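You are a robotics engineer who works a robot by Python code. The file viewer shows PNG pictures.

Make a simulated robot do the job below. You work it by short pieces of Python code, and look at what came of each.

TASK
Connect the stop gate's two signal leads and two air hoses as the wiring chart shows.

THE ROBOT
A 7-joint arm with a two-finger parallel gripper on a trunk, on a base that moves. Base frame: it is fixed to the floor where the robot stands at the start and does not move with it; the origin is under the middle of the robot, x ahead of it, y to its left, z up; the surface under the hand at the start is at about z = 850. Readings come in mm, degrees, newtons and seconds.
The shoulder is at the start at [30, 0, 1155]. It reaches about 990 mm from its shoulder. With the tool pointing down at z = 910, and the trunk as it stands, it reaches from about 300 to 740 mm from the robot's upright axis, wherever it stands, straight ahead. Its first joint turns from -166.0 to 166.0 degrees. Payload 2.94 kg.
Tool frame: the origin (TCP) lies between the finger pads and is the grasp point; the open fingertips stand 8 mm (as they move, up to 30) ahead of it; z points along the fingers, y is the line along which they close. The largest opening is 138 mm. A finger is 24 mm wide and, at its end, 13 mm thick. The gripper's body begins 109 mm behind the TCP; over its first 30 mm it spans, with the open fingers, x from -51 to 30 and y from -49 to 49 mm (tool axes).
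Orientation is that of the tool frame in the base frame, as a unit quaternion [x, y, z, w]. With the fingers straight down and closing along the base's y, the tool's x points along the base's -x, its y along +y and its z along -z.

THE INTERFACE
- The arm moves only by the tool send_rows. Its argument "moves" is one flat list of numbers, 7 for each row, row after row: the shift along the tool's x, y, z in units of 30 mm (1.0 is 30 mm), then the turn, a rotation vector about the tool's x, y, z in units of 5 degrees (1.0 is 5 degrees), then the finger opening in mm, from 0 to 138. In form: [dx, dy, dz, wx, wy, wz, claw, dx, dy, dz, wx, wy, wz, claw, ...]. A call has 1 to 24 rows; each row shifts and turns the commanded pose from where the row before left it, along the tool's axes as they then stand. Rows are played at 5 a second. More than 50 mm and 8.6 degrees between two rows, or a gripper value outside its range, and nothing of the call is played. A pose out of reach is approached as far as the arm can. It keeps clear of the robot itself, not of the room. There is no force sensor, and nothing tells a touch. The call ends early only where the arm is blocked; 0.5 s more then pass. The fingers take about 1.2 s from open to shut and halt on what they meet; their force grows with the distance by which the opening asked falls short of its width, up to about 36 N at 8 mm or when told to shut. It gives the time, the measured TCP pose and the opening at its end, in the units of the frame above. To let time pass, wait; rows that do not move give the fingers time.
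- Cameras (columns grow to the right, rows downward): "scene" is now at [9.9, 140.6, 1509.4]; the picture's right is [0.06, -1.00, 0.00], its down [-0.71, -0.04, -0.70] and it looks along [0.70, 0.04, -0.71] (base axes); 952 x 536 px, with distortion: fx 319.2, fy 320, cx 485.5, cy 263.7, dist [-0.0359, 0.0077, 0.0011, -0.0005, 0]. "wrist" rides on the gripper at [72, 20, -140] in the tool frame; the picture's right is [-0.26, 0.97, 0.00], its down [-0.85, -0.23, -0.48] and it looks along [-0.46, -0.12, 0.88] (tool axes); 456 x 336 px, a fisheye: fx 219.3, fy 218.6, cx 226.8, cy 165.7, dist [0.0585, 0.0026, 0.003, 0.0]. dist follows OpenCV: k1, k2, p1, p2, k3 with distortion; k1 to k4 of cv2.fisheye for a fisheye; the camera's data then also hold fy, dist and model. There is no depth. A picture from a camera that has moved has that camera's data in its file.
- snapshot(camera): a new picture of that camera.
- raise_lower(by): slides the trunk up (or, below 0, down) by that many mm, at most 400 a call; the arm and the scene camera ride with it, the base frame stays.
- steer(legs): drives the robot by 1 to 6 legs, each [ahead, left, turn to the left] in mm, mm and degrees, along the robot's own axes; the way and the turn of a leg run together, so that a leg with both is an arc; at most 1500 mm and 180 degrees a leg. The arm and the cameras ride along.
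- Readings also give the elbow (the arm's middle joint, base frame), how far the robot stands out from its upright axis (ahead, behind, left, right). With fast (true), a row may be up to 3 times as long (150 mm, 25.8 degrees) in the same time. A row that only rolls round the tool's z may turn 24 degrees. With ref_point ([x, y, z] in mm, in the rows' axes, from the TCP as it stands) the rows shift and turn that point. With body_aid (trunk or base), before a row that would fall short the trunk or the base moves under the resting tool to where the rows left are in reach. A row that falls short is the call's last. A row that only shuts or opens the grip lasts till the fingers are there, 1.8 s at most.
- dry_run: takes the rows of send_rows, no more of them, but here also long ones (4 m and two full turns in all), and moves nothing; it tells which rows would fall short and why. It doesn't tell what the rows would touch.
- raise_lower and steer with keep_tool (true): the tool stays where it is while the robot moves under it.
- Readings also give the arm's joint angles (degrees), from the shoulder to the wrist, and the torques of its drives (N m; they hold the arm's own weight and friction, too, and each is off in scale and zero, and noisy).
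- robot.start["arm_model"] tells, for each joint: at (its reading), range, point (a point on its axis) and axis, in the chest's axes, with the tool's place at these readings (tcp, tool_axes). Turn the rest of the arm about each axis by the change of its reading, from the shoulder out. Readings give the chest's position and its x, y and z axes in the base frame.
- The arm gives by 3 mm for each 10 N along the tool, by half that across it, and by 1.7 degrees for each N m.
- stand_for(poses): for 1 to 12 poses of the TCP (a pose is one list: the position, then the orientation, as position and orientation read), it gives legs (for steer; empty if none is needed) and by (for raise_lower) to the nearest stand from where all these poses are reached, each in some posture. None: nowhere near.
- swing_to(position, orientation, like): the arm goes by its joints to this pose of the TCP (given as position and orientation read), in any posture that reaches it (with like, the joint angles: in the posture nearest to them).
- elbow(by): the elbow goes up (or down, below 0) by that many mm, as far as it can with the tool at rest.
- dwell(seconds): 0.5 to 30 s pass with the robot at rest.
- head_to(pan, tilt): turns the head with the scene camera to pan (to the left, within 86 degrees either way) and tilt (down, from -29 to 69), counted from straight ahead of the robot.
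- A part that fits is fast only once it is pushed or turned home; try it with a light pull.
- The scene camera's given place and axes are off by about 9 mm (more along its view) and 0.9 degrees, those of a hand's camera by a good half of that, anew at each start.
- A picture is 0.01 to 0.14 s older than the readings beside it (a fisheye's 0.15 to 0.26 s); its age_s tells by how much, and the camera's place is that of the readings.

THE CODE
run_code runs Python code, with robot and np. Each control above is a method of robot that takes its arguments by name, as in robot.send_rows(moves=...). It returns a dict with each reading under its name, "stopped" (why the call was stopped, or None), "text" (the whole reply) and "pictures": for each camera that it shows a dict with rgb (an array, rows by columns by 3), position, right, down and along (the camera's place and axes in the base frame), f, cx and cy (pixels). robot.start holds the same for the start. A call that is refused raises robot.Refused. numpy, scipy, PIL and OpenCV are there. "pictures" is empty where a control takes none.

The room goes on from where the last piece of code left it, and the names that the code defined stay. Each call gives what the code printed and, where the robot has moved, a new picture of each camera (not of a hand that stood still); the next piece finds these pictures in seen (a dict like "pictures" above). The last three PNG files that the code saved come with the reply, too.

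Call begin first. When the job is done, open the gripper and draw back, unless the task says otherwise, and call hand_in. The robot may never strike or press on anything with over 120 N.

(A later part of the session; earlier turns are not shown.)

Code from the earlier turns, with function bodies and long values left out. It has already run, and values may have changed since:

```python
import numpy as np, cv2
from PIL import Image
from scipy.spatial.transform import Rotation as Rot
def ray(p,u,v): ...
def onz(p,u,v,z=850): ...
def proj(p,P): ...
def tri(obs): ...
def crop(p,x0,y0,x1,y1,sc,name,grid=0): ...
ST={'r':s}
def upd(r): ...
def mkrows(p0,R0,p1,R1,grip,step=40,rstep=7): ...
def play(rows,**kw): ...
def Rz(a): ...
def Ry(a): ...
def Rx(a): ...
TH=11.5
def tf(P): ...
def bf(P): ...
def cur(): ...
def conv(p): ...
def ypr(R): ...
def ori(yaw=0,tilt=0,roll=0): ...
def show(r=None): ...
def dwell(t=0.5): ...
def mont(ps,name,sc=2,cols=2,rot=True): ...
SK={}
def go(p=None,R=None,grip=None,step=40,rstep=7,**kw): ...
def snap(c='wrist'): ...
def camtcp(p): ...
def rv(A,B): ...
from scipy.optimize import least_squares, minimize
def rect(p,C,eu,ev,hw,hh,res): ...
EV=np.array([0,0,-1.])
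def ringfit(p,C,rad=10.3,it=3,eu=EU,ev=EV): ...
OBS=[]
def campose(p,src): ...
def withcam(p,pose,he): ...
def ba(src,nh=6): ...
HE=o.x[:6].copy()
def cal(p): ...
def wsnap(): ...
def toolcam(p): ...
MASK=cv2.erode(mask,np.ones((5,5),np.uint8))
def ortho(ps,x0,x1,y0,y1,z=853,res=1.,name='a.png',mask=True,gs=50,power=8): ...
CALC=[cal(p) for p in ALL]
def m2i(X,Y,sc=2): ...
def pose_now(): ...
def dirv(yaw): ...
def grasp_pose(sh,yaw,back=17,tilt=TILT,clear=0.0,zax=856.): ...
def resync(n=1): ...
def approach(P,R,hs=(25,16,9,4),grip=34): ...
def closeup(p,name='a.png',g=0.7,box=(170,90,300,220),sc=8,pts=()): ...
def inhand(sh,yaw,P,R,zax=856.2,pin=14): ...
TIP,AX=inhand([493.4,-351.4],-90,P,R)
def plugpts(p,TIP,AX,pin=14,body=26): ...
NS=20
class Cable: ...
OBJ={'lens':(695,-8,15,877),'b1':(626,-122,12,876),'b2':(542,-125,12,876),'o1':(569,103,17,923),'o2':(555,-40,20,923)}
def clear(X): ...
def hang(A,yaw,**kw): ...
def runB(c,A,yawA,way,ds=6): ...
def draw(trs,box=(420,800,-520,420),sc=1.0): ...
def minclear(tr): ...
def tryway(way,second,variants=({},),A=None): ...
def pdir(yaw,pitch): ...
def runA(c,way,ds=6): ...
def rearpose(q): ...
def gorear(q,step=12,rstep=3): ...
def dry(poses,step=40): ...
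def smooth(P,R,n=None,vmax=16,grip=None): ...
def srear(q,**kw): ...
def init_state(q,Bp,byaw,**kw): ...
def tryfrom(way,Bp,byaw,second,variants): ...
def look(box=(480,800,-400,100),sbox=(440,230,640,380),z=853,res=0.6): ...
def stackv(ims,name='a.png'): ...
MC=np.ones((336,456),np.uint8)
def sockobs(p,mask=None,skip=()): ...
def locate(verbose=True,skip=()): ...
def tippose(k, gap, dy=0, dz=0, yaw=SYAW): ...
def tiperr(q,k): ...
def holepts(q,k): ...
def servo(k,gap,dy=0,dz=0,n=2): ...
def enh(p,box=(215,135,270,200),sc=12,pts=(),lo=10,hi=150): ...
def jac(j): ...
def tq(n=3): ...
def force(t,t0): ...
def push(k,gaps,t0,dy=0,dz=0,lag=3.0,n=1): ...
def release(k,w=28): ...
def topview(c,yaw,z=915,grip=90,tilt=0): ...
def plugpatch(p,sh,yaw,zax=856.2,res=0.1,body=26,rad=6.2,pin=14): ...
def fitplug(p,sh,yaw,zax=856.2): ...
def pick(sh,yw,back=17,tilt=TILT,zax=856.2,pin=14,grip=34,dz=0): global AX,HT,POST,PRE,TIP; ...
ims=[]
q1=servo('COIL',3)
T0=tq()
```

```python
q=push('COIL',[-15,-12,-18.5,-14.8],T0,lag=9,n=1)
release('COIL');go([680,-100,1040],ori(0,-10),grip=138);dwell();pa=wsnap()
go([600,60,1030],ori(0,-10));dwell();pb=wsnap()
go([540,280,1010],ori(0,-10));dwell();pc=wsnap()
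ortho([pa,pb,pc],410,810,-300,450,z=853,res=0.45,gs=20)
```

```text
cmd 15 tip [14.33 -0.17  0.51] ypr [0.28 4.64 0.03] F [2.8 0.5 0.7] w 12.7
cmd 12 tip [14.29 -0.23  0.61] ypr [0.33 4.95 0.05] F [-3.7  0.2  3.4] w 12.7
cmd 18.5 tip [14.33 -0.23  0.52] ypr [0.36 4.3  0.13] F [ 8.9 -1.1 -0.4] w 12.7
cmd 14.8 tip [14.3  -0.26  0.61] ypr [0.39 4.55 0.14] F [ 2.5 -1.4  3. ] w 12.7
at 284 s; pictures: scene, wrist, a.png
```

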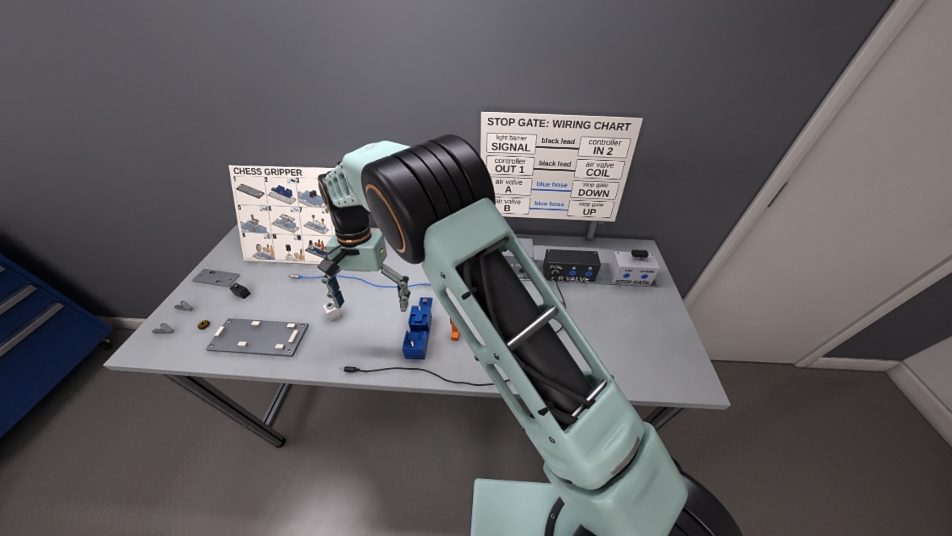

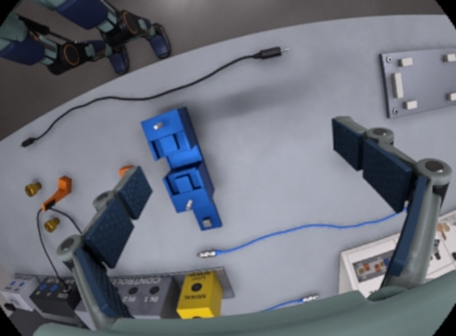

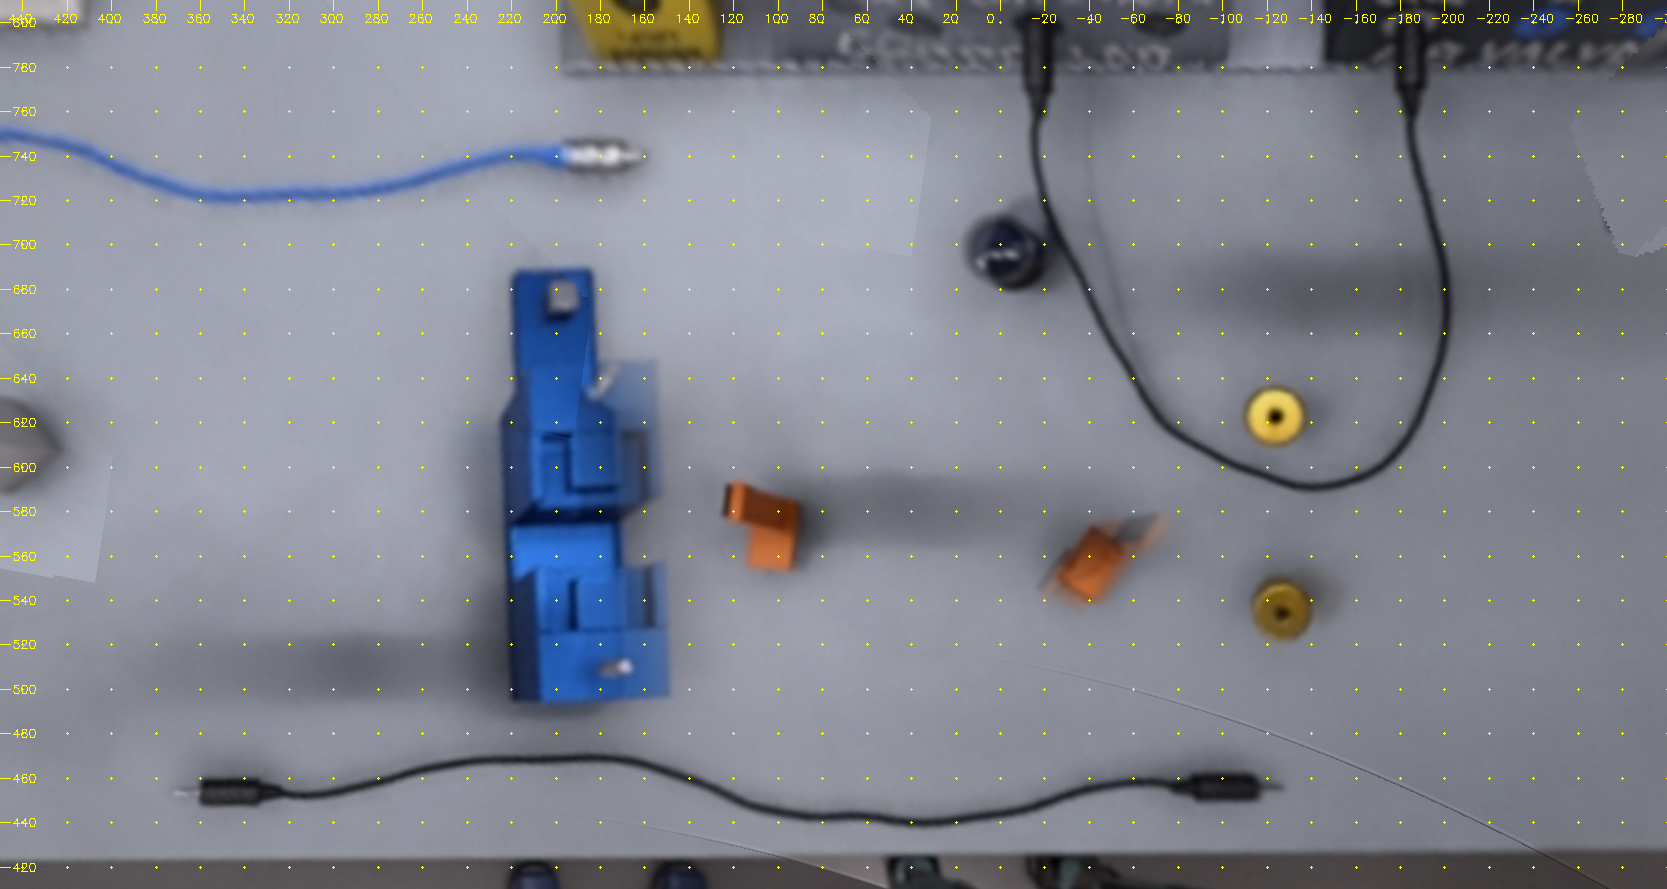

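```python
go([560,-20,1080],ori(0,0),grip=90)
def drive(x,y,**kw):
    b=ST['r']['robot x, y, heading'];cur_=tf([b[0],b[1],0])[:2];h=b[2]-TH
    d=Rz(-h)@np.array([x-cur_[0],y-cur_[1],0]);t=ST['r']['clock']
    r=upd(robot.steer(legs=[[float(d[0]),float(d[1]),0]],**kw));print('took',r['clock']-t);dwell();resync();show()
drive(120,200)
go([680,80,985],ori(0,20),grip=138);dwell()
p=wsnap();print([(k,d) for k,_,d in sockobs(p,MASK)])
```

```text
took 3.8000000000000114
t 290.8 p [ 566.18  333.11 1083.3 ] yaw,tilt,roll [0.21 0.01 0.11] w 89.8 j [-26.0, 19.2, -11.3, 111.0, 4.8, 50.4, 12.5] base [118.06 205.59] 0.7 chest z 1224.5
[('SIG', array([ 0.  , -0.09,  1.52])), ('IN1', array([ 0.  , -0.53,  1.46])), ('IN2', array([ 0.  , -0.35,  1.73]))]
at 293 s; pictures: scene, wrist
```

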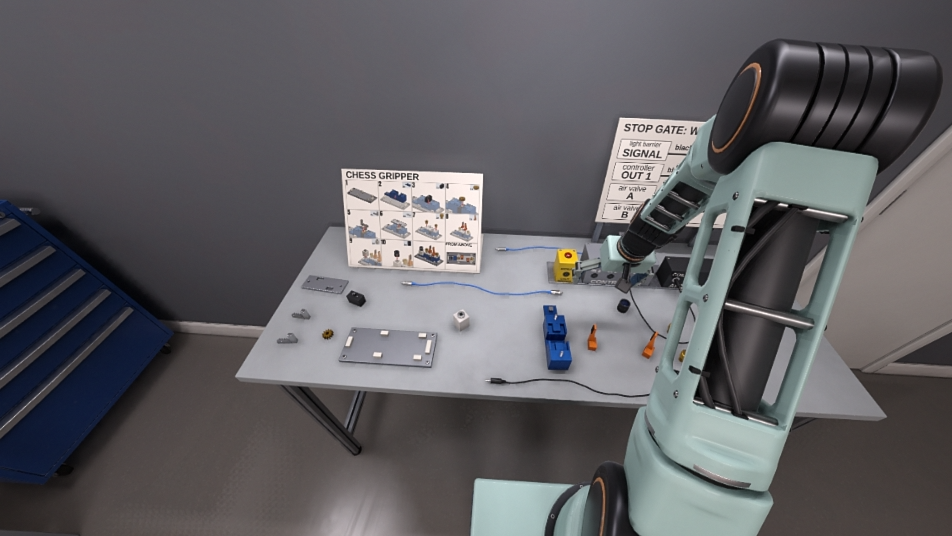

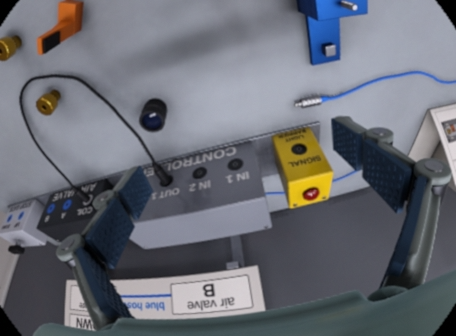

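```python
def refine(p,ob):
    P,R=p['pose']
    def mk(x): return (P+x[:3],Rot.from_rotvec(np.radians(x[3:])).as_matrix()@R)
    def f(x):
        c=withcam(p,mk(x),HE)
        return np.concatenate([(proj(c,X)[0]-uv)/0.2 for X,uv in ob]+[x[:3]/0.6,x[3:]/0.12])
    o=least_squares(f,np.zeros(6),loss='soft_l1');q=withcam(p,mk(o.x),HE);q['pose']=mk(o.x);return q,o
REF=[refine(CALC[i],[(SK[k],uv) for j,k,uv in OBS if j==i])[0] for i in range(len(CALC))]
faceX=lambda y: 778.6-0.0054*y
rows=[]
for i,(y0,y1) in [(3,(-110,190)),(2,(-110,190)),(1,(-330,-30)),(0,(-500,-200))]:
    yc=(y0+y1)/2;c=rect(REF[i],[faceX(yc),yc,900],[0.0054,-1,0],EV,150,50,1/3.)
    for y in range(y0,y1,20):
        X=int((y1-y)*3);cv2.line(c,(X,0),(X,8),(255,255,0),1);cv2.putText(c,str(y),(X-12,20),0,.35,(255,255,0),1)
    for z in range(860,950,10):
        Y=int((950-z)*3);cv2.putText(c,'-'+str(z),(0,Y+3),0,.35,(255,255,0),1)
    rows.append(c)
Image.fromarray(np.vstack([np.hstack(rows[:2]),np.hstack(rows[2:])])).save('a.png')
```

```text
at 293 s; pictures: a.png
```

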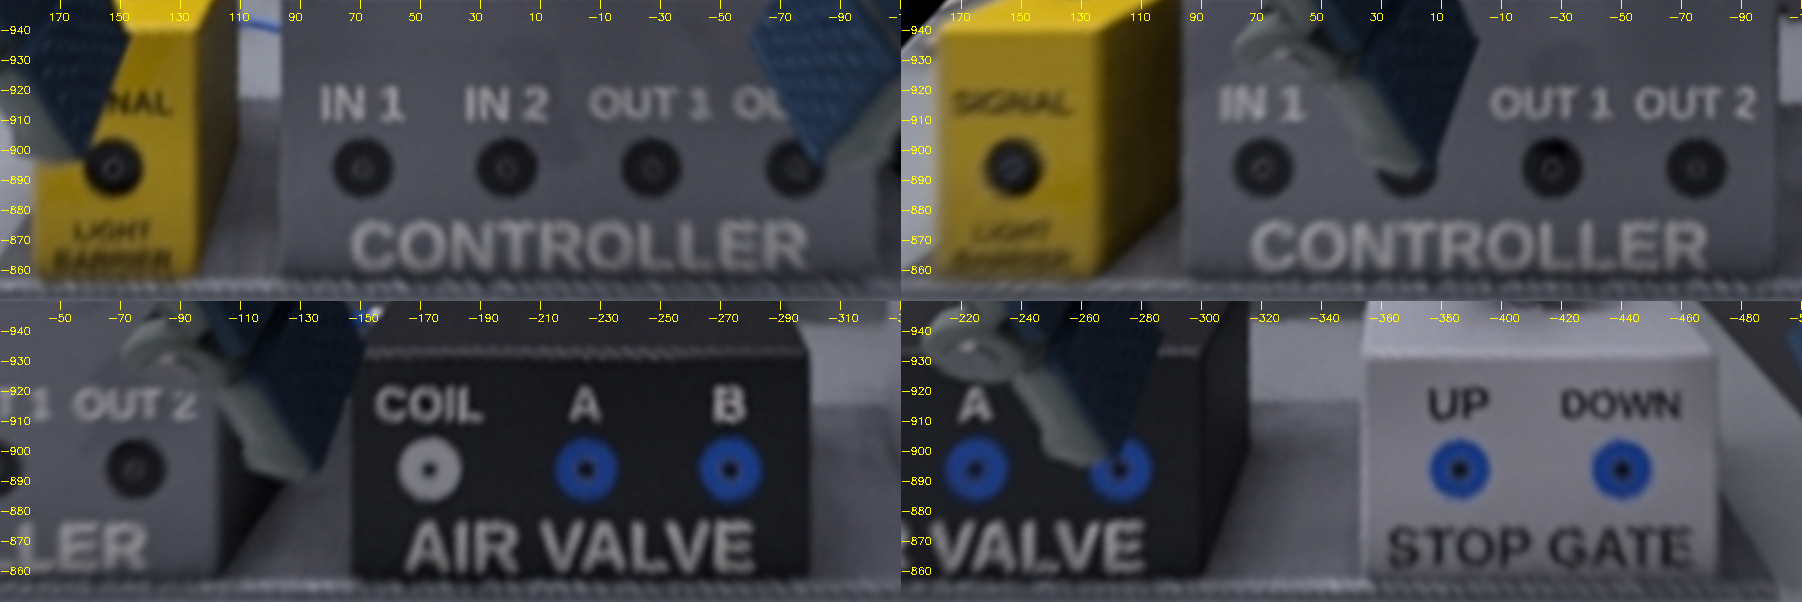

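```python
EUF=np.array([0.0054,-1,0])
LMD=[('lSIG',2,152,916,21),('lIN1',3,69,915.5,17),('lIN2',3,21,915.5,17),('lOUT1',2,-27,915.5,22),('lOUT2',2,-75,915.5,22),('lCOIL',1,-173,915.5,20),('lA',1,-225,915.5,10),('lB',1,-273,915.5,10),('lUP',0,-386,916,14),('lDOWN',0,-440,916,22),
 ('n1',3,58,869,17),('n2',3,25,869,15),('n3',2,-8,869,15),('n4',2,-38,869,15),('n5',2,-66,869,16),('v1',1,-182,869,19),('v2',1,-225,869,17),('v3',1,-266,869,18),('g1',0,-378,868,18),('g2',0,-412,868,15),('g3',0,-448,868,18)]
RES=1/3.
def gray(im): return im.astype(np.float32).mean(2)
LM={}
for n,i,y,z,hw in LMD:
    C=np.array([faceX(y),y,z]);LM[n]=dict(C=C,hw=hw,ref=i,T=gray(rect(REF[i],C,EUF,EV,hw,8.5,RES)))
def lmobs(p,mask,names=None,srch=5,thr=0.8,maxd=330):
    out=[]
    for n,L in LM.items():
        if names and n not in names: continue
        C=L['C'];v=C-p['position'];d=np.linalg.norm(v)
        if d>maxd or v[0]/d<0.33: continue
        cs=np.array([C+a*L['hw']*EUF+b*8.5*EV for a in (-1,-.5,0,.5,1) for b in (-1,0,1)]);uv=proj(p,cs)
        if uv.min()<0 or uv[:,0].max()>455 or uv[:,1].max()>335: continue
        if not mask[uv[:,1].round().astype(int),uv[:,0].round().astype(int)].all(): continue
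        I=gray(rect(p,C,EUF,EV,L['hw']+srch,8.5+srch,RES));m=cv2.matchTemplate(I,cv2.GaussianBlur(L['T'],(0,0),1.),cv2.TM_CCOEFF_NORMED)
        r_,c_=np.unravel_index(m.argmax(),m.shape)
        if m.max()<thr or min(r_,c_)==0 or r_==m.shape[0]-1 or c_==m.shape[1]-1: continue
        sub=lambda a,b,c:(a-c)/(2*(a-2*b+c))
        du=(c_+sub(*m[r_,c_-1:c_+2])-(m.shape[1]-1)/2)*RES;dv=(r_+sub(*m[r_-1:r_+2,c_])-(m.shape[0]-1)/2)*RES
        out.append((n,proj(p,C+du*EUF+dv*EV)[0],np.array([du,dv,m.max()])))
    return out
allo=[lmobs(p,MASK) for p in REF]
for n in LM:
    ob=[(REF[i],*uv) for i,l in enumerate(allo) for m,uv,_ in l if m==n]
    if len(ob)>=3:
        X,e=tri(ob);print(n,len(ob),X-LM[n]['C'],np.mean(e).round(2))
    else: print(n,len(ob))
```

```text
lSIG 0
lIN1 4 [-0.25  0.05  0.35] 0.23
lIN2 5 [0.04 0.03 0.11] 0.21
lOUT1 6 [ 0.   -0.07 -0.01] 0.09
lOUT2 6 [ 0.32  0.04 -0.16] 0.13
lCOIL 10 [-0.    0.09  0.08] 0.11
lA 11 [0.03 0.13 0.07] 0.14
lB 11 [-0.    0.15 -0.05] 0.14
lUP 7 [-0.47  0.05  0.39] 0.07
lDOWN 4 [-0.21  0.02  0.26] 0.07
n1 5 [-0.2   0.05  0.29] 0.2
n2 5 [-0.23  0.09  0.27] 0.2
n3 5 [-0.21 -0.03  0.26] 0.17
n4 6 [ 0.02 -0.04  0.02] 0.18
n5 6 [ 0.05  0.05 -0.1 ] 0.13
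v1 10 [ 0.01  0.1  -0.  ] 0.14
v2 13 [-0.07  0.1   0.07] 0.13
v3 12 [-0.26  0.12  0.17] 0.13
g1 7 [-0.6  -0.03  0.6 ] 0.04
g2 6 [-0.51  0.05  0.55] 0.07
g3 5 [-0.66  0.19  0.65] 0.1
at 293 s; pictures: none, as the robot has not moved
```

```python
def locate(verbose=True,skip=(),mask=None):
    mask=MC if mask is None else mask
    p=wsnap();ob=[(k,SK[k],uv) for k,uv,_ in sockobs(p,mask,skip)]+[(n,LM[n]['C'],uv) for n,uv,_ in lmobs(p,mask)]
    P,R=p['pose']
    def mk(x): return (P+x[:3],Rot.from_rotvec(np.radians(x[3:])).as_matrix()@R)
    def f(x):
        c=withcam(p,mk(x),HE)
        return np.concatenate([(proj(c,X)[0]-uv)/0.2 for k,X,uv in ob]+[x[:3]/0.9,x[3:]/0.15])
    o=least_squares(f,np.zeros(6),loss='soft_l1')
    P2,R2=mk(o.x);q=withcam(p,(P2,R2),HE);q['pose']=(P2,R2)
    if verbose: print('  locate',[k for k,_,_ in ob],'corr',o.x,'rms',np.sqrt(np.mean((o.fun[:-6]*.2)**2)).round(2) if ob else None)
    return q
q=locate(mask=MASK)
go([520,340,1010],ori(60,0),grip=90)
p=topview([454,346],90);show()
sh,yw=fitplug(p,[454,359],90);print(sh,yw)
Image.fromarray(plugpatch(p,sh,yw)).save('b.png')
pick(sh,yw)
```

```text
locate ['SIG', 'IN1', 'IN2', 'lSIG', 'lIN1', 'lIN2', 'n1', 'n2', 'n3'] corr [-0.26  0.47 -1.3   0.02  0.02  0.01] rms 0.12
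t 297.6 p [464.84 409.85 914.2 ] yaw,tilt,roll [89.78 -0.22  0.27] w 90.1 j [-22.9, 34.2, 10.5, 126.2, -16.6, 21.1, -42.3] base [118.06 205.59] 0.7 chest z 1224.5
[453.37 359.  ] 90.15106621757113
offset [-1.19  0.79  0.65] [-0.05 -0.02  0.06] sd [0.43 0.45 0.27]
F [ 1.  -0.9 -2.3]
F [ 0.9 -2.2 -4.9] [-0.76  0.02  2.09]
t 308.5 p [453.26 340.37 878.2 ] yaw,tilt,roll [90.03  4.98  0.07] w 12.7 j [-8.2, 37.4, 11.6, 135.0, -19.0, 7.1, -53.5] base [118.06 205.59] 0.7 chest z 1223.0
[-30.88  -0.45  25.23] [-1.    0.    0.09]
at 310 s; pictures: scene, wrist, b.png, a.png
```

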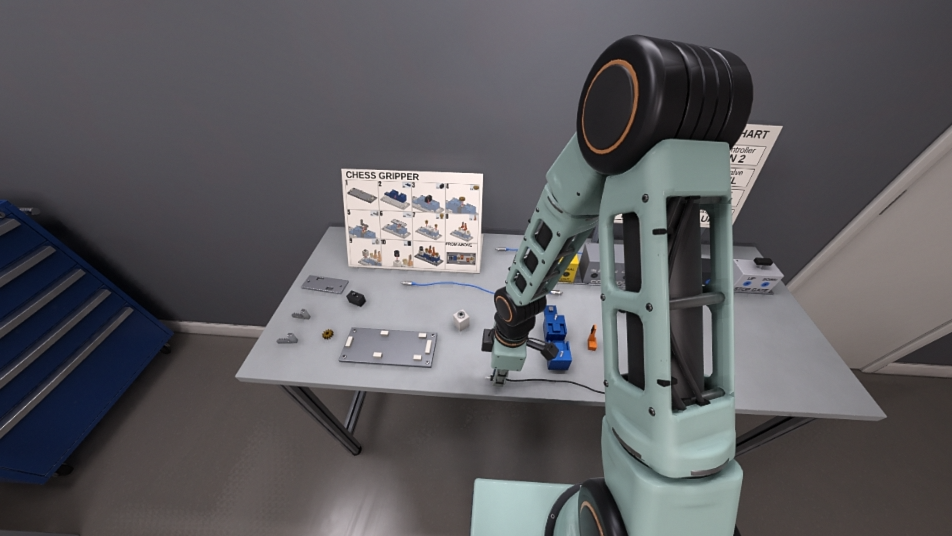

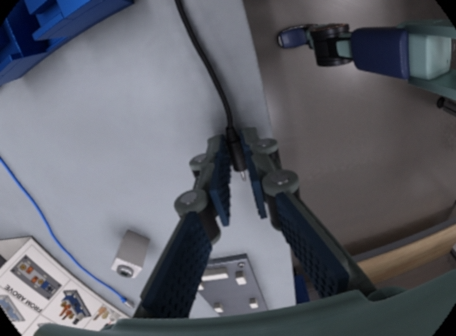

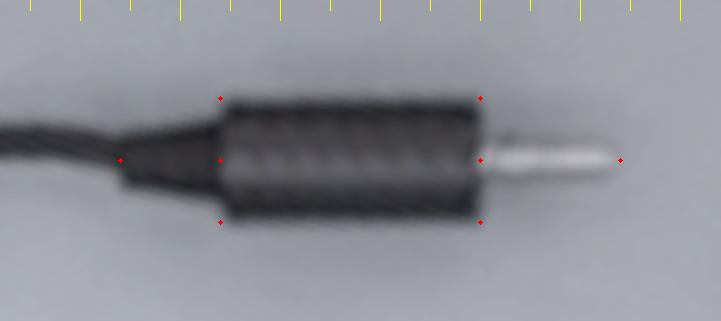

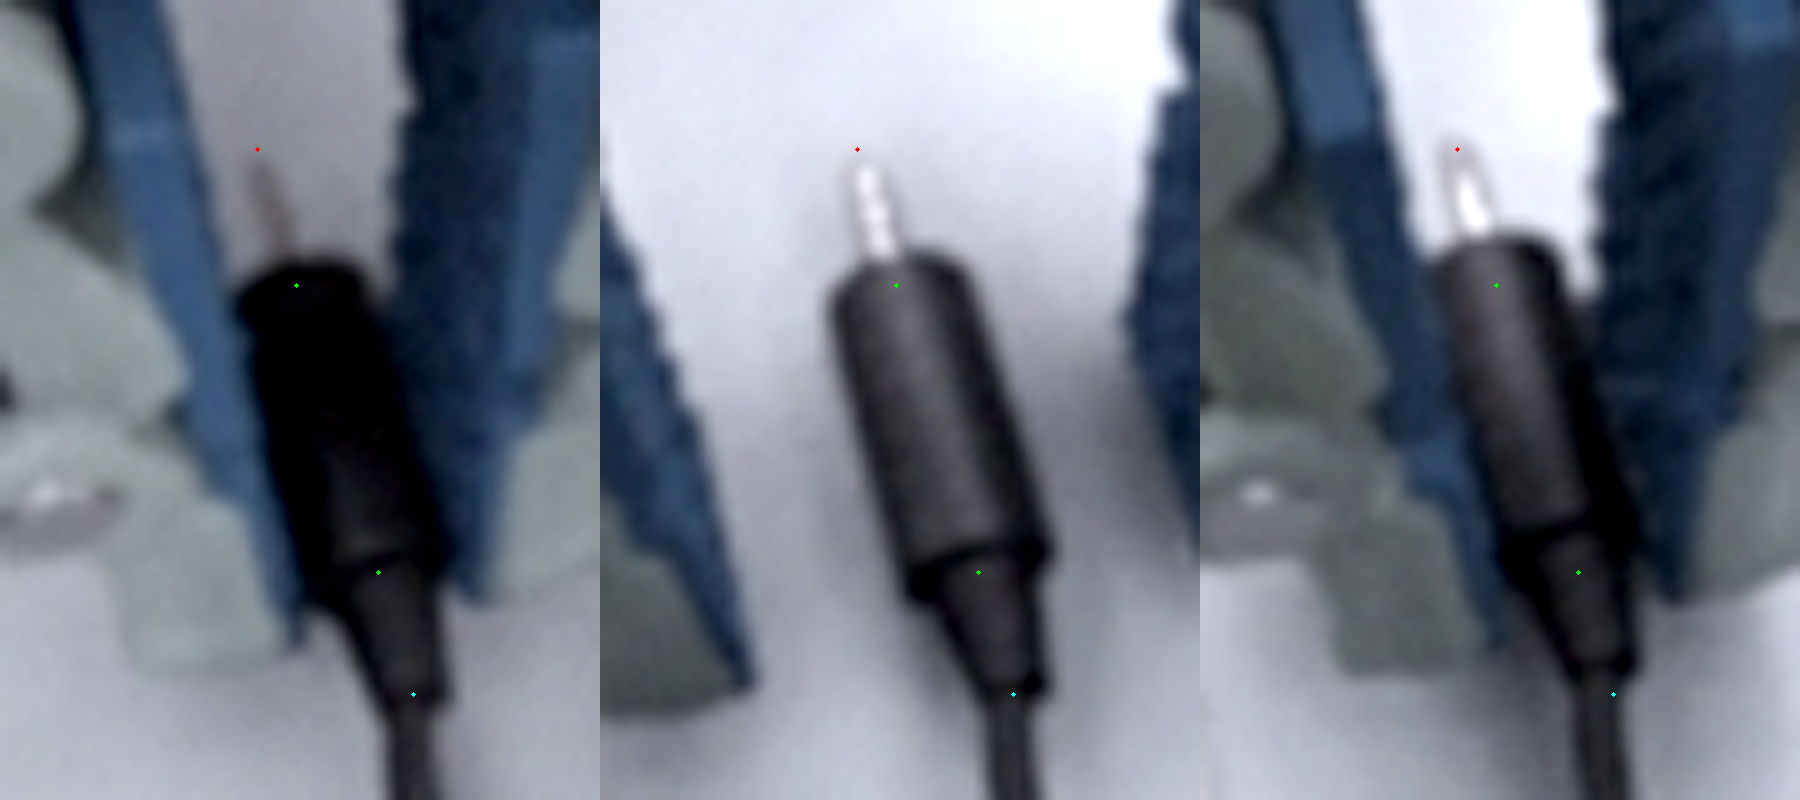

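```python
SS=[]
way=[(457,305,930,90,0),(459,265,1020,90,0),(460,190,1110,90,0),(462,100,1185,90,0)]
dry([rearpose(q) for q in way+[(464,20,1250,70,0),(466,-30,1310,50,0),(470,-30,1420,20,10)]])
for q_ in way:
    srear(q_,vmax=12);dwell();SS.append(snap('scene'))
show()
ims=[crop(p,420,130,820,430,2.2,'tmp.jpg') for p in SS]
Image.fromarray(np.vstack([np.hstack(ims[:2]),np.hstack(ims[2:])])).save('a.png')
```

```text
every row is in reach
t 323.8 p [ 462.99  116.84 1206.5 ] yaw,tilt,roll [90.03  4.89 -0.  ] w 12.7 j [-1.9, -5.4, -20.6, 118.4, 3.0, 68.3, -109.4] base [118.06 205.59] 0.7 chest z 1223.0
at 324 s; pictures: scene, wrist, a.png
```

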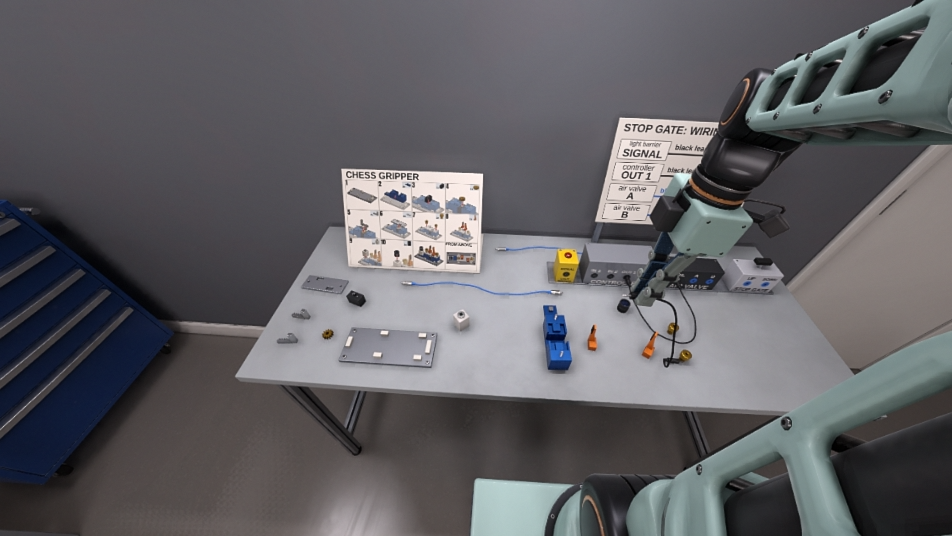

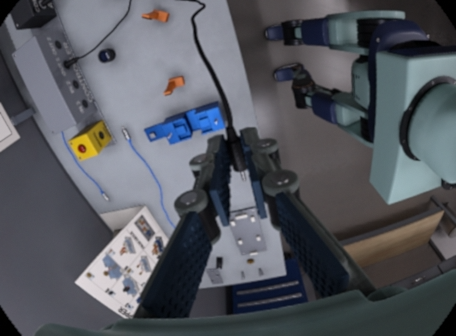

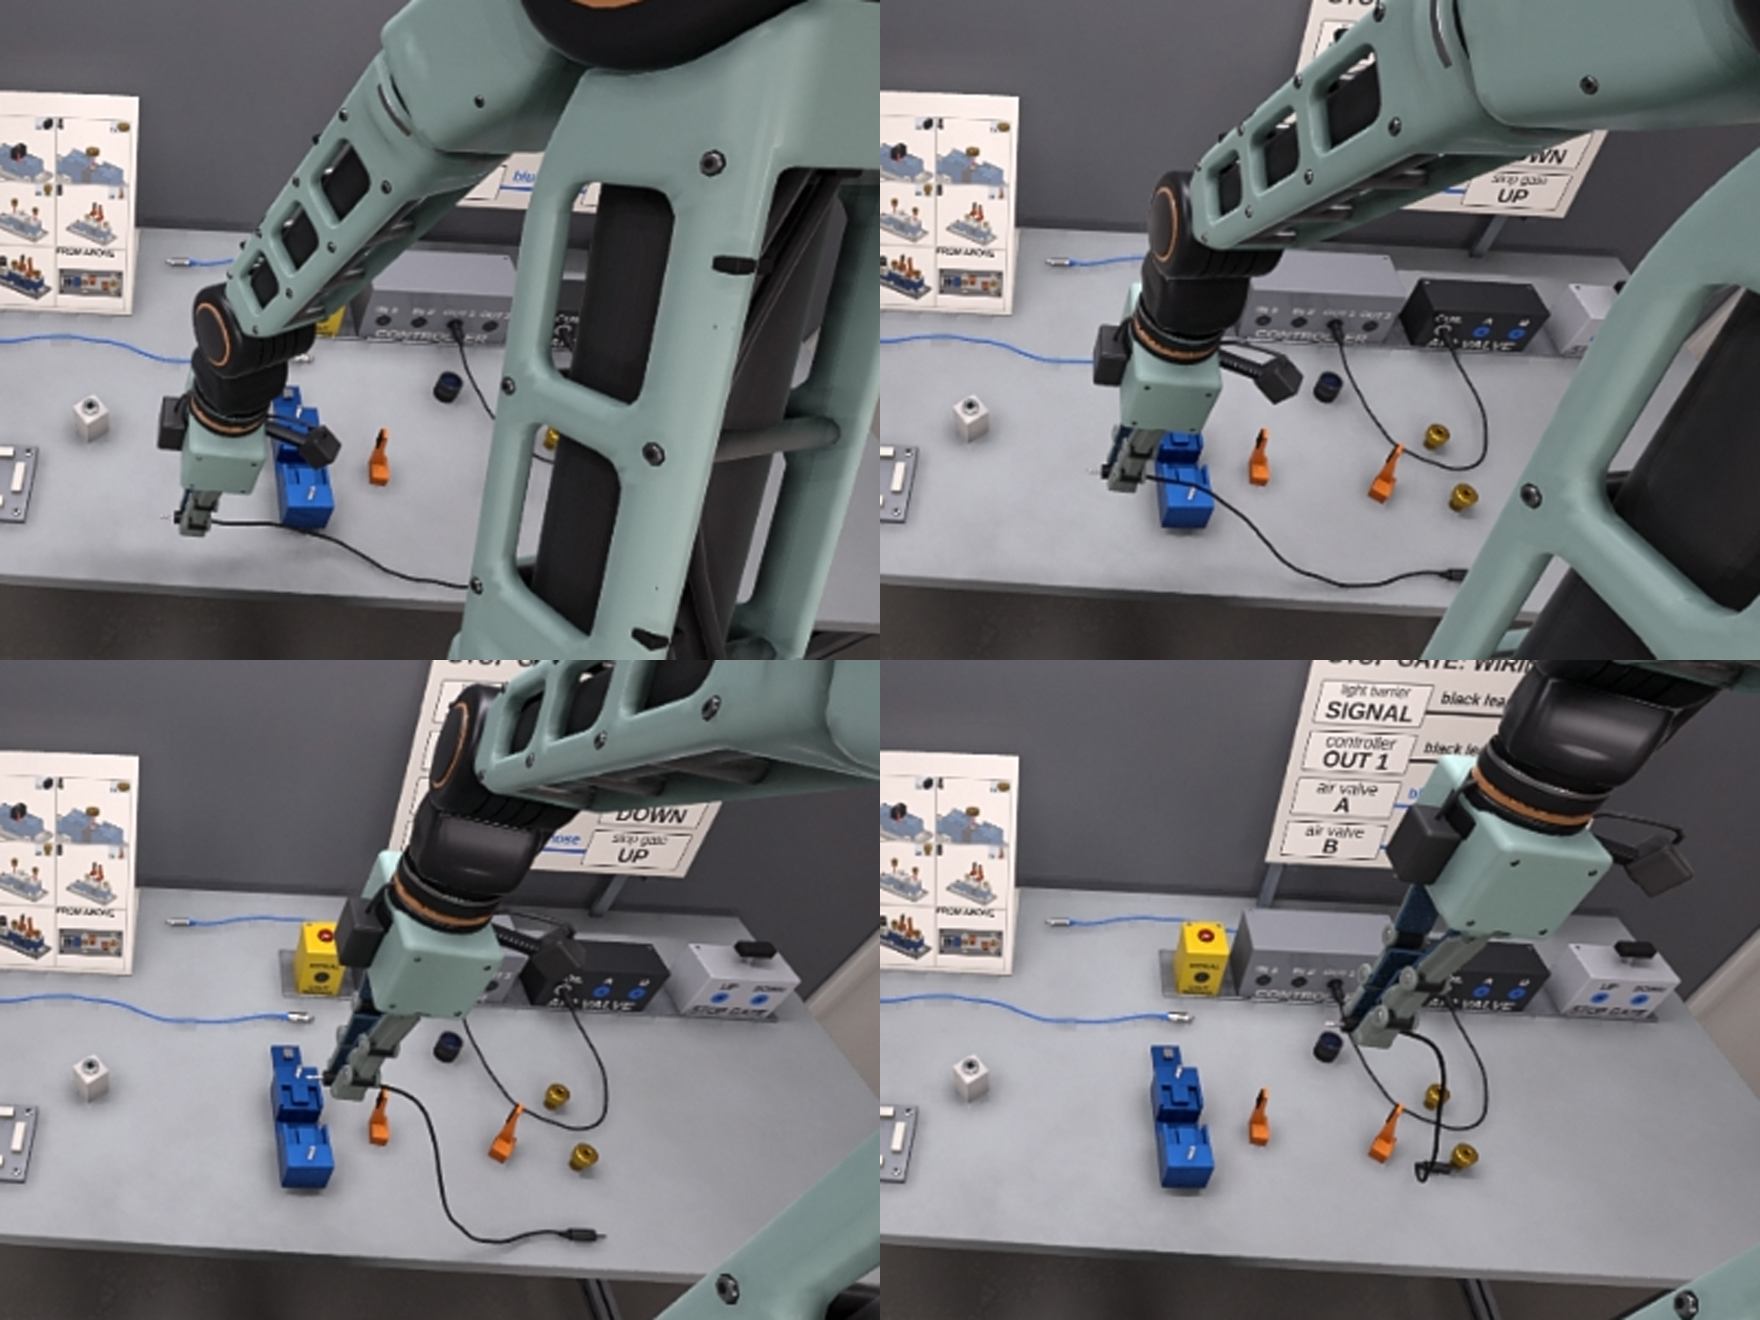

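```python
q=snap('scene')
crop(q,620,290,720,390,10,'a.png',grid=10)
for uv in [(667,361),(679,361),(685,354),(673,326)]: print(onz(q,*uv,856),onz(q,*uv,876))
print(proj(q,[[542,-125,876],[626,-122,876],[569,-40,923]]))
```

```text
[532.17 -75.37 856.  ] [520.89 -63.67 876.  ]
[ 533.91 -105.58  856.  ] [522.57 -93.04 876.  ]
[ 554.35 -127.75  856.  ] [ 542.45 -114.6   876.  ]
[ 637.7  -125.48  856.  ] [ 623.49 -112.39  876.  ]
[[689.29 354.36]
 [676.31 325.36]
 [658.56 332.5 ]]
at 324 s; pictures: a.png
```

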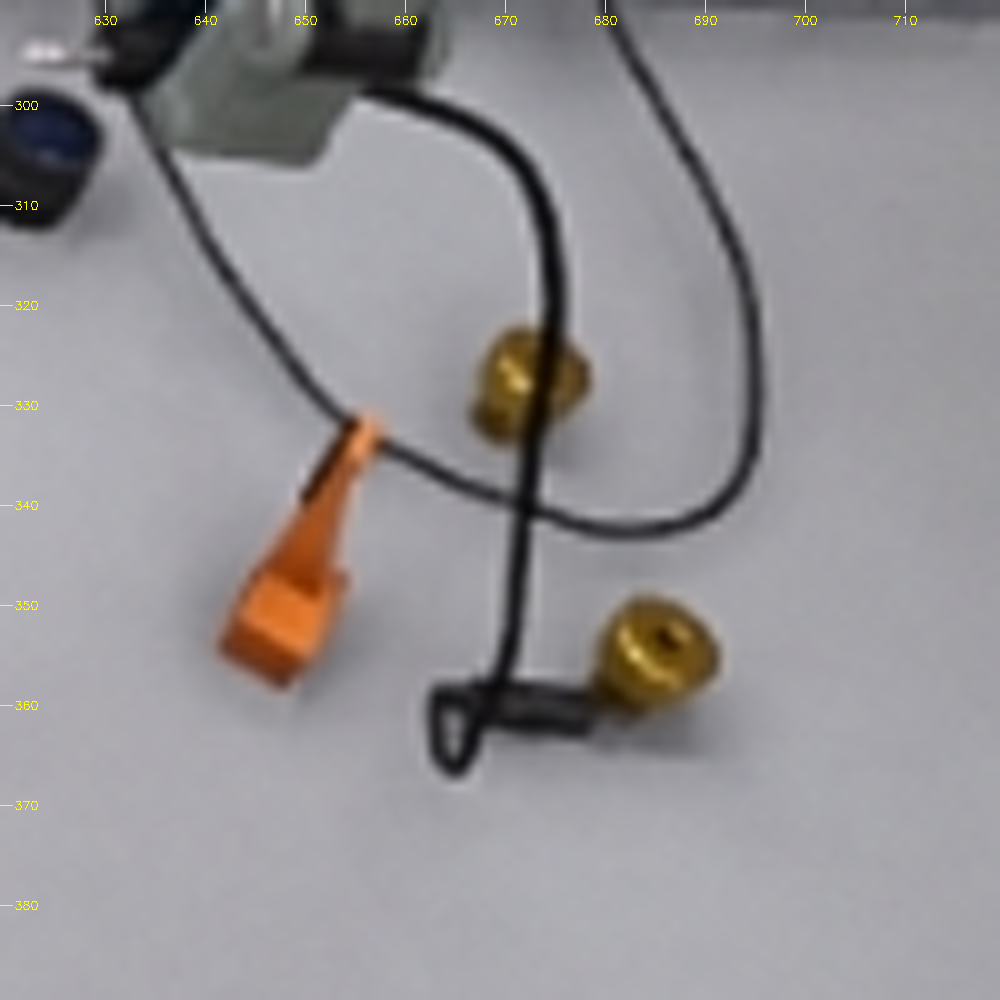

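```python
SS=[]
for q_ in [(445,55,1215,90,0),(445,20,1240,90,0),(450,5,1265,90,0),(455,0,1290,90,0)]:
    srear(q_,vmax=6);dwell();SS.append(snap('scene'))
show()
Image.fromarray(np.hstack([crop(p,610,250,770,410,3,'tmp.jpg') for p in SS])).save('a.png')
```

```text
t 334.5 p [ 456.53   15.39 1313.1 ] yaw,tilt,roll [90.03  4.98  0.07] w 12.7 j [-0.8, -1.6, -34.7, 97.0, 3.2, 87.1, -124.0] base [118.06 205.59] 0.7 chest z 1223.3
at 335 s; pictures: scene, wrist, a.png
```

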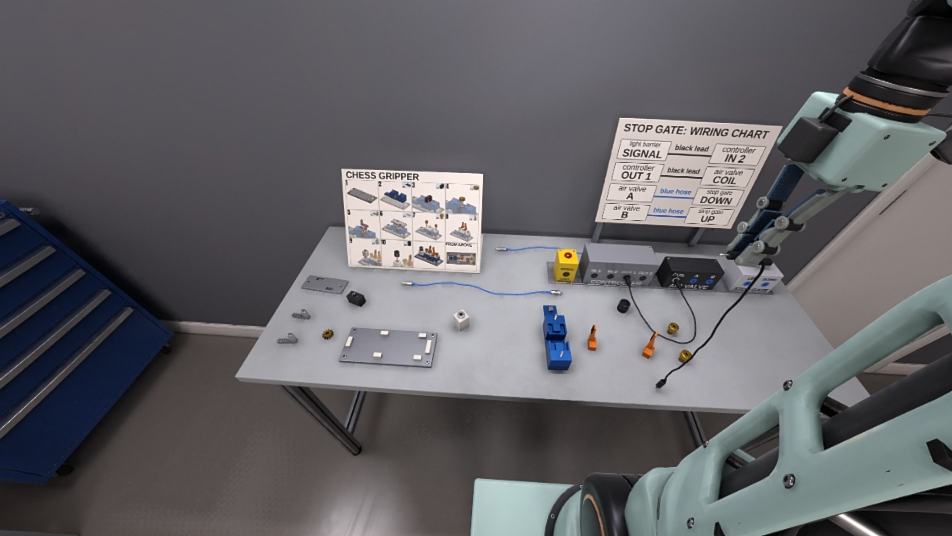

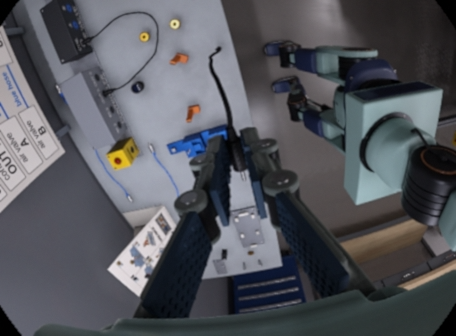

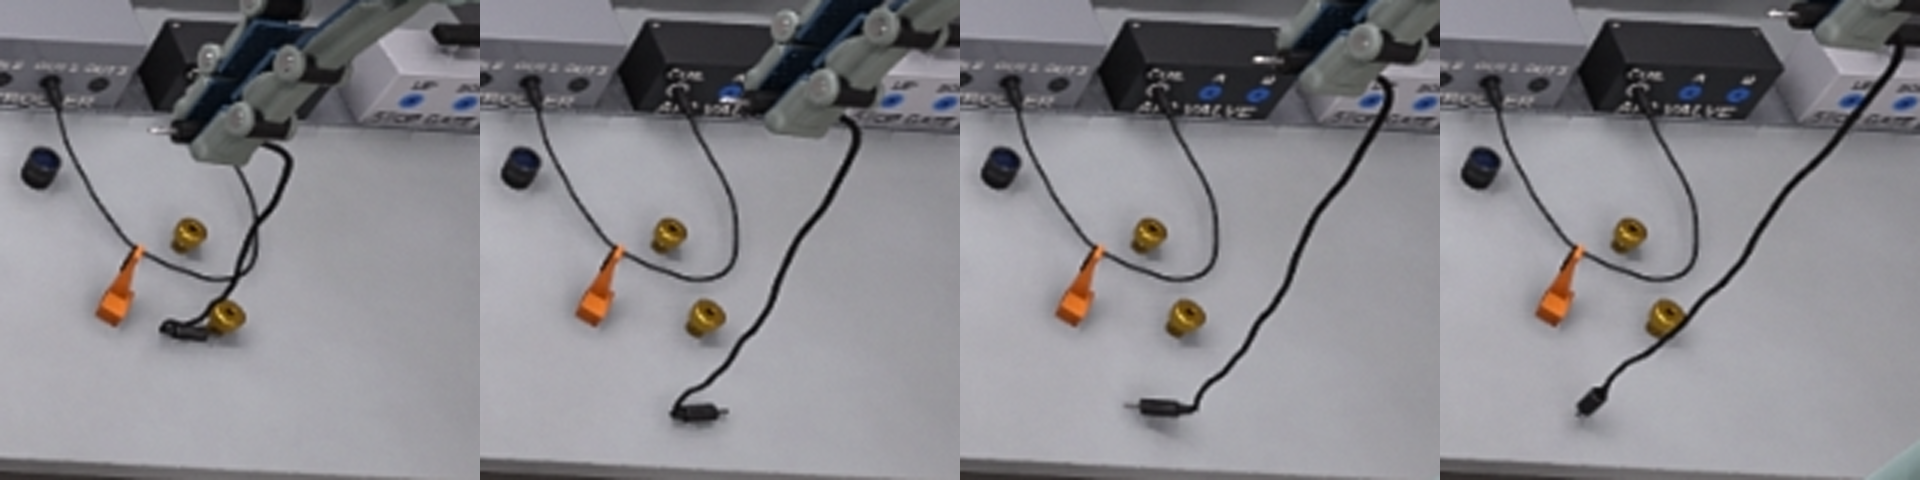

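```python
srear((470,30,1400,90,0),vmax=8)
dry([rearpose(q) for q in [(490,330,1400,90,0)]])
srear((490,330,1400,90,0),vmax=14);dwell(1);q=snap('scene');show()
P,R=pose_now()
u,v=proj(q,P+R@np.array([0,0,20.]))[0].astype(int)
c=crop(q,u-40,v-30,u+40,v+30,12,'tmp.jpg')
for pt,col in [(TIP,(255,0,0)),(TIP-14*AX,(0,255,0)),(TIP-40*AX,(0,255,0)),(TIP-50*AX,(0,255,255)),([12,19,27.7],(255,255,0)),([-12,19,27.7],(255,255,0))]:
    a,b=proj(q,P+R@np.array(pt))[0];cv2.circle(c,(int((a-u+40+.5)*12),int((b-v+30+.5)*12)),3,col,-1)
Image.fromarray(c).save('b.png')
OBJ['cube']=(615,455,30,890)
def tryway(way,second,variants):
    trs=[]
    for kw in variants:
        c=hang(way[0][:3],way[0][3],**kw);tr=runA(c,way,8);m1=minclear(tr[::2]);b=c.X[NS].copy()
        tr2=runB(c,way[-1][:3],0,[b,b+[0,0,45]]+second,8);m2=minclear(tr2[::2])
        print(kw,{k:v for k,v in m1.items() if v<45},b,'|',{k:v for k,v in m2.items() if v<45 and k!='dev'})
        trs+=[(tr,(0,0,0)),(tr2,(0,150,0))]
    return trs
VAR=(dict(mup=.2),dict(EI=100,mu=.9,mup=.3),dict(EI=240,mu=.5,mup=.1))
way=[(700,310,1380,-80,10),(700,310,1290,-80,10),(705,270,1220,-80,0),(715,170,1120,-70,0),(715,80,1020,-45,0),(715,35,945,-15,0),(722,21,894,0,0),(742,21,894,0,0)]
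sec=[[690,280,1020],[680,130,1130],[640,100,1060],[660,140,960],[722,152,900],[722,152,894],[741,152,894]]
Image.fromarray(draw(tryway(way,sec,VAR),box=(480,800,-80,500),sc=2)).save('a.png')
```

```text
every row is in reach
t 346.9 p [ 490.41  347.4  1422.2 ] yaw,tilt,roll [90.12  5.3   0.03] w 12.7 j [-22.6, -0.7, -4.5, 78.2, 5.1, 100.9, -70.6] base [118.06 205.59] 0.7 chest z 1223.3
{'mup': 0.2} {'lens': 20, 'blue': 38, 'blue2': -2, 'dev': 44} [672.79 360.28 854.96] | {'lens': 17, 'o1': 9, 'blue': -2, 'blue2': -2}
{'EI': 100, 'mu': 0.9, 'mup': 0.3} {'lens': 14, 'blue2': 20, 'dev': 44} [675.03 327.38 854.96] | {'lens': 13, 'o1': 30, 'blue': -2, 'blue2': -2}
{'EI': 240, 'mu': 0.5, 'mup': 0.1} {'lens': 24, 'blue': 16, 'blue2': -2, 'dev': 44} [676.08 376.21 854.95] | {'lens': 16, 'o1': -2, 'blue': -2, 'blue2': -2}
at 347 s; pictures: scene, wrist, b.png, a.png
```

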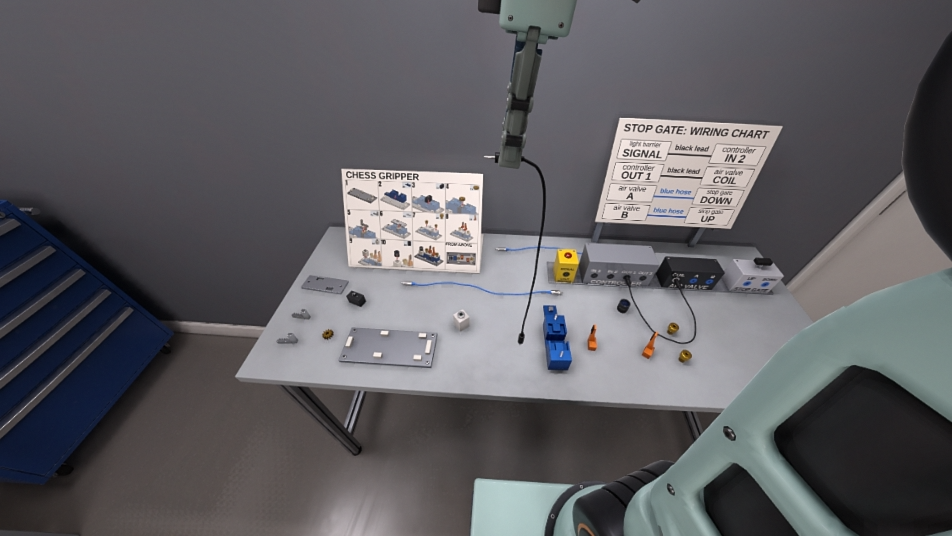

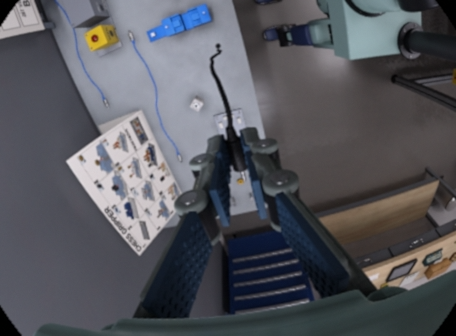

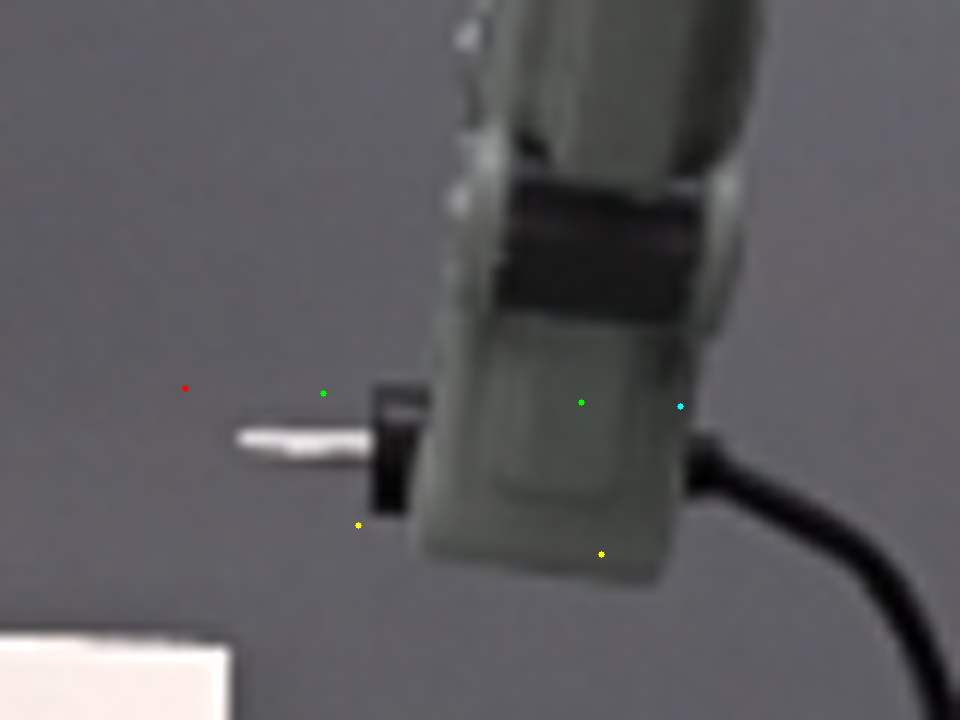

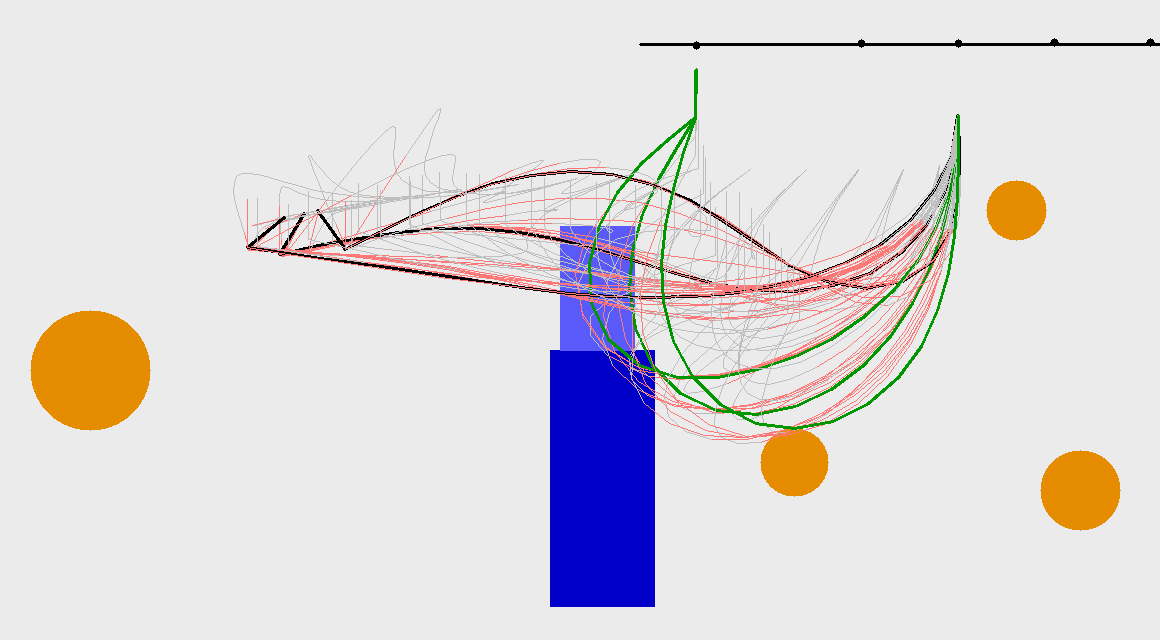

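```python
TIP=TIP+AX*1.6
path=[(560,330,1400,20,5),(660,320,1385,-50,10),(715,305,1370,-65,15)]
lay=[(715,305,1300,-65,15),(718,275,1230,-65,5)]
dry([rearpose(q) for q in path+lay+[(722,170,1120,-60,0),(718,80,1020,-45,0),(715,35,945,-15,0),(722,21,894,0,0)]])
```

```text
every row is in reach
at 348 s; pictures: scene, wrist
```

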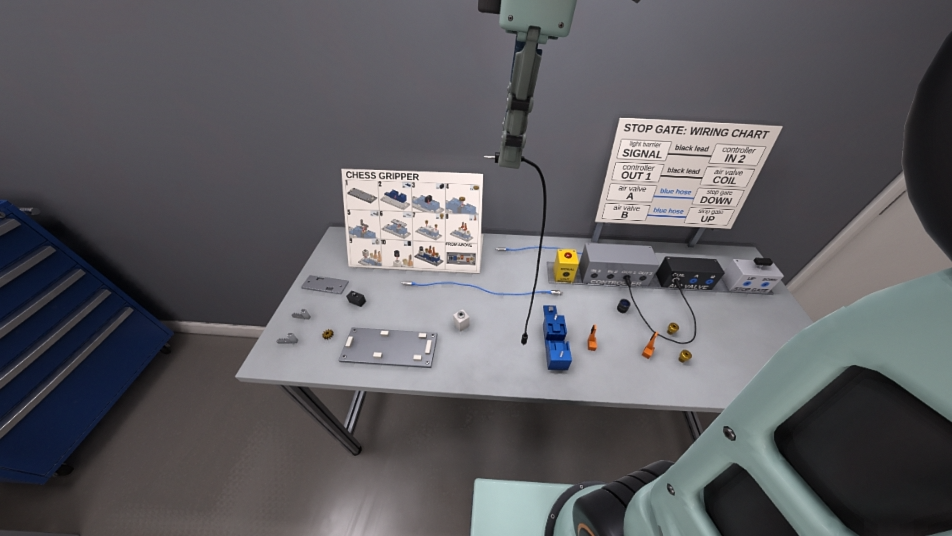

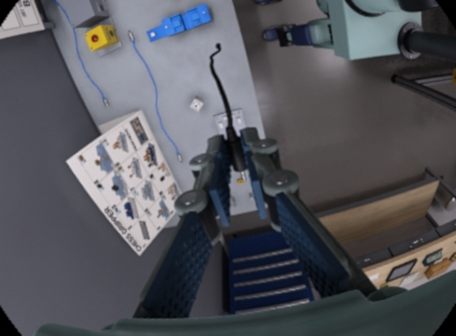

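```python
for q_ in path: srear(q_,vmax=12)
dwell(3);show()
SS=[]
for q_ in [(715,305,1310,-65,15),(715,295,1265,-65,10),(718,265,1220,-65,5)]:
    srear(q_,vmax=8);dwell(1);SS.append(snap('scene'))
Image.fromarray(np.hstack([crop(p,440,160,650,380,3,'tmp.jpg') for p in SS])).save('a.png')
```

```text
t 363.0 p [ 720.79  296.04 1394.7 ] yaw,tilt,roll [-65.09  20.14  -0.02] w 12.7 j [-23.2, 41.0, -20.7, 25.4, -6.3, 109.6, 71.0] base [118.06 205.59] 0.7 chest z 1222.6
at 373 s; pictures: scene, wrist, a.png
```

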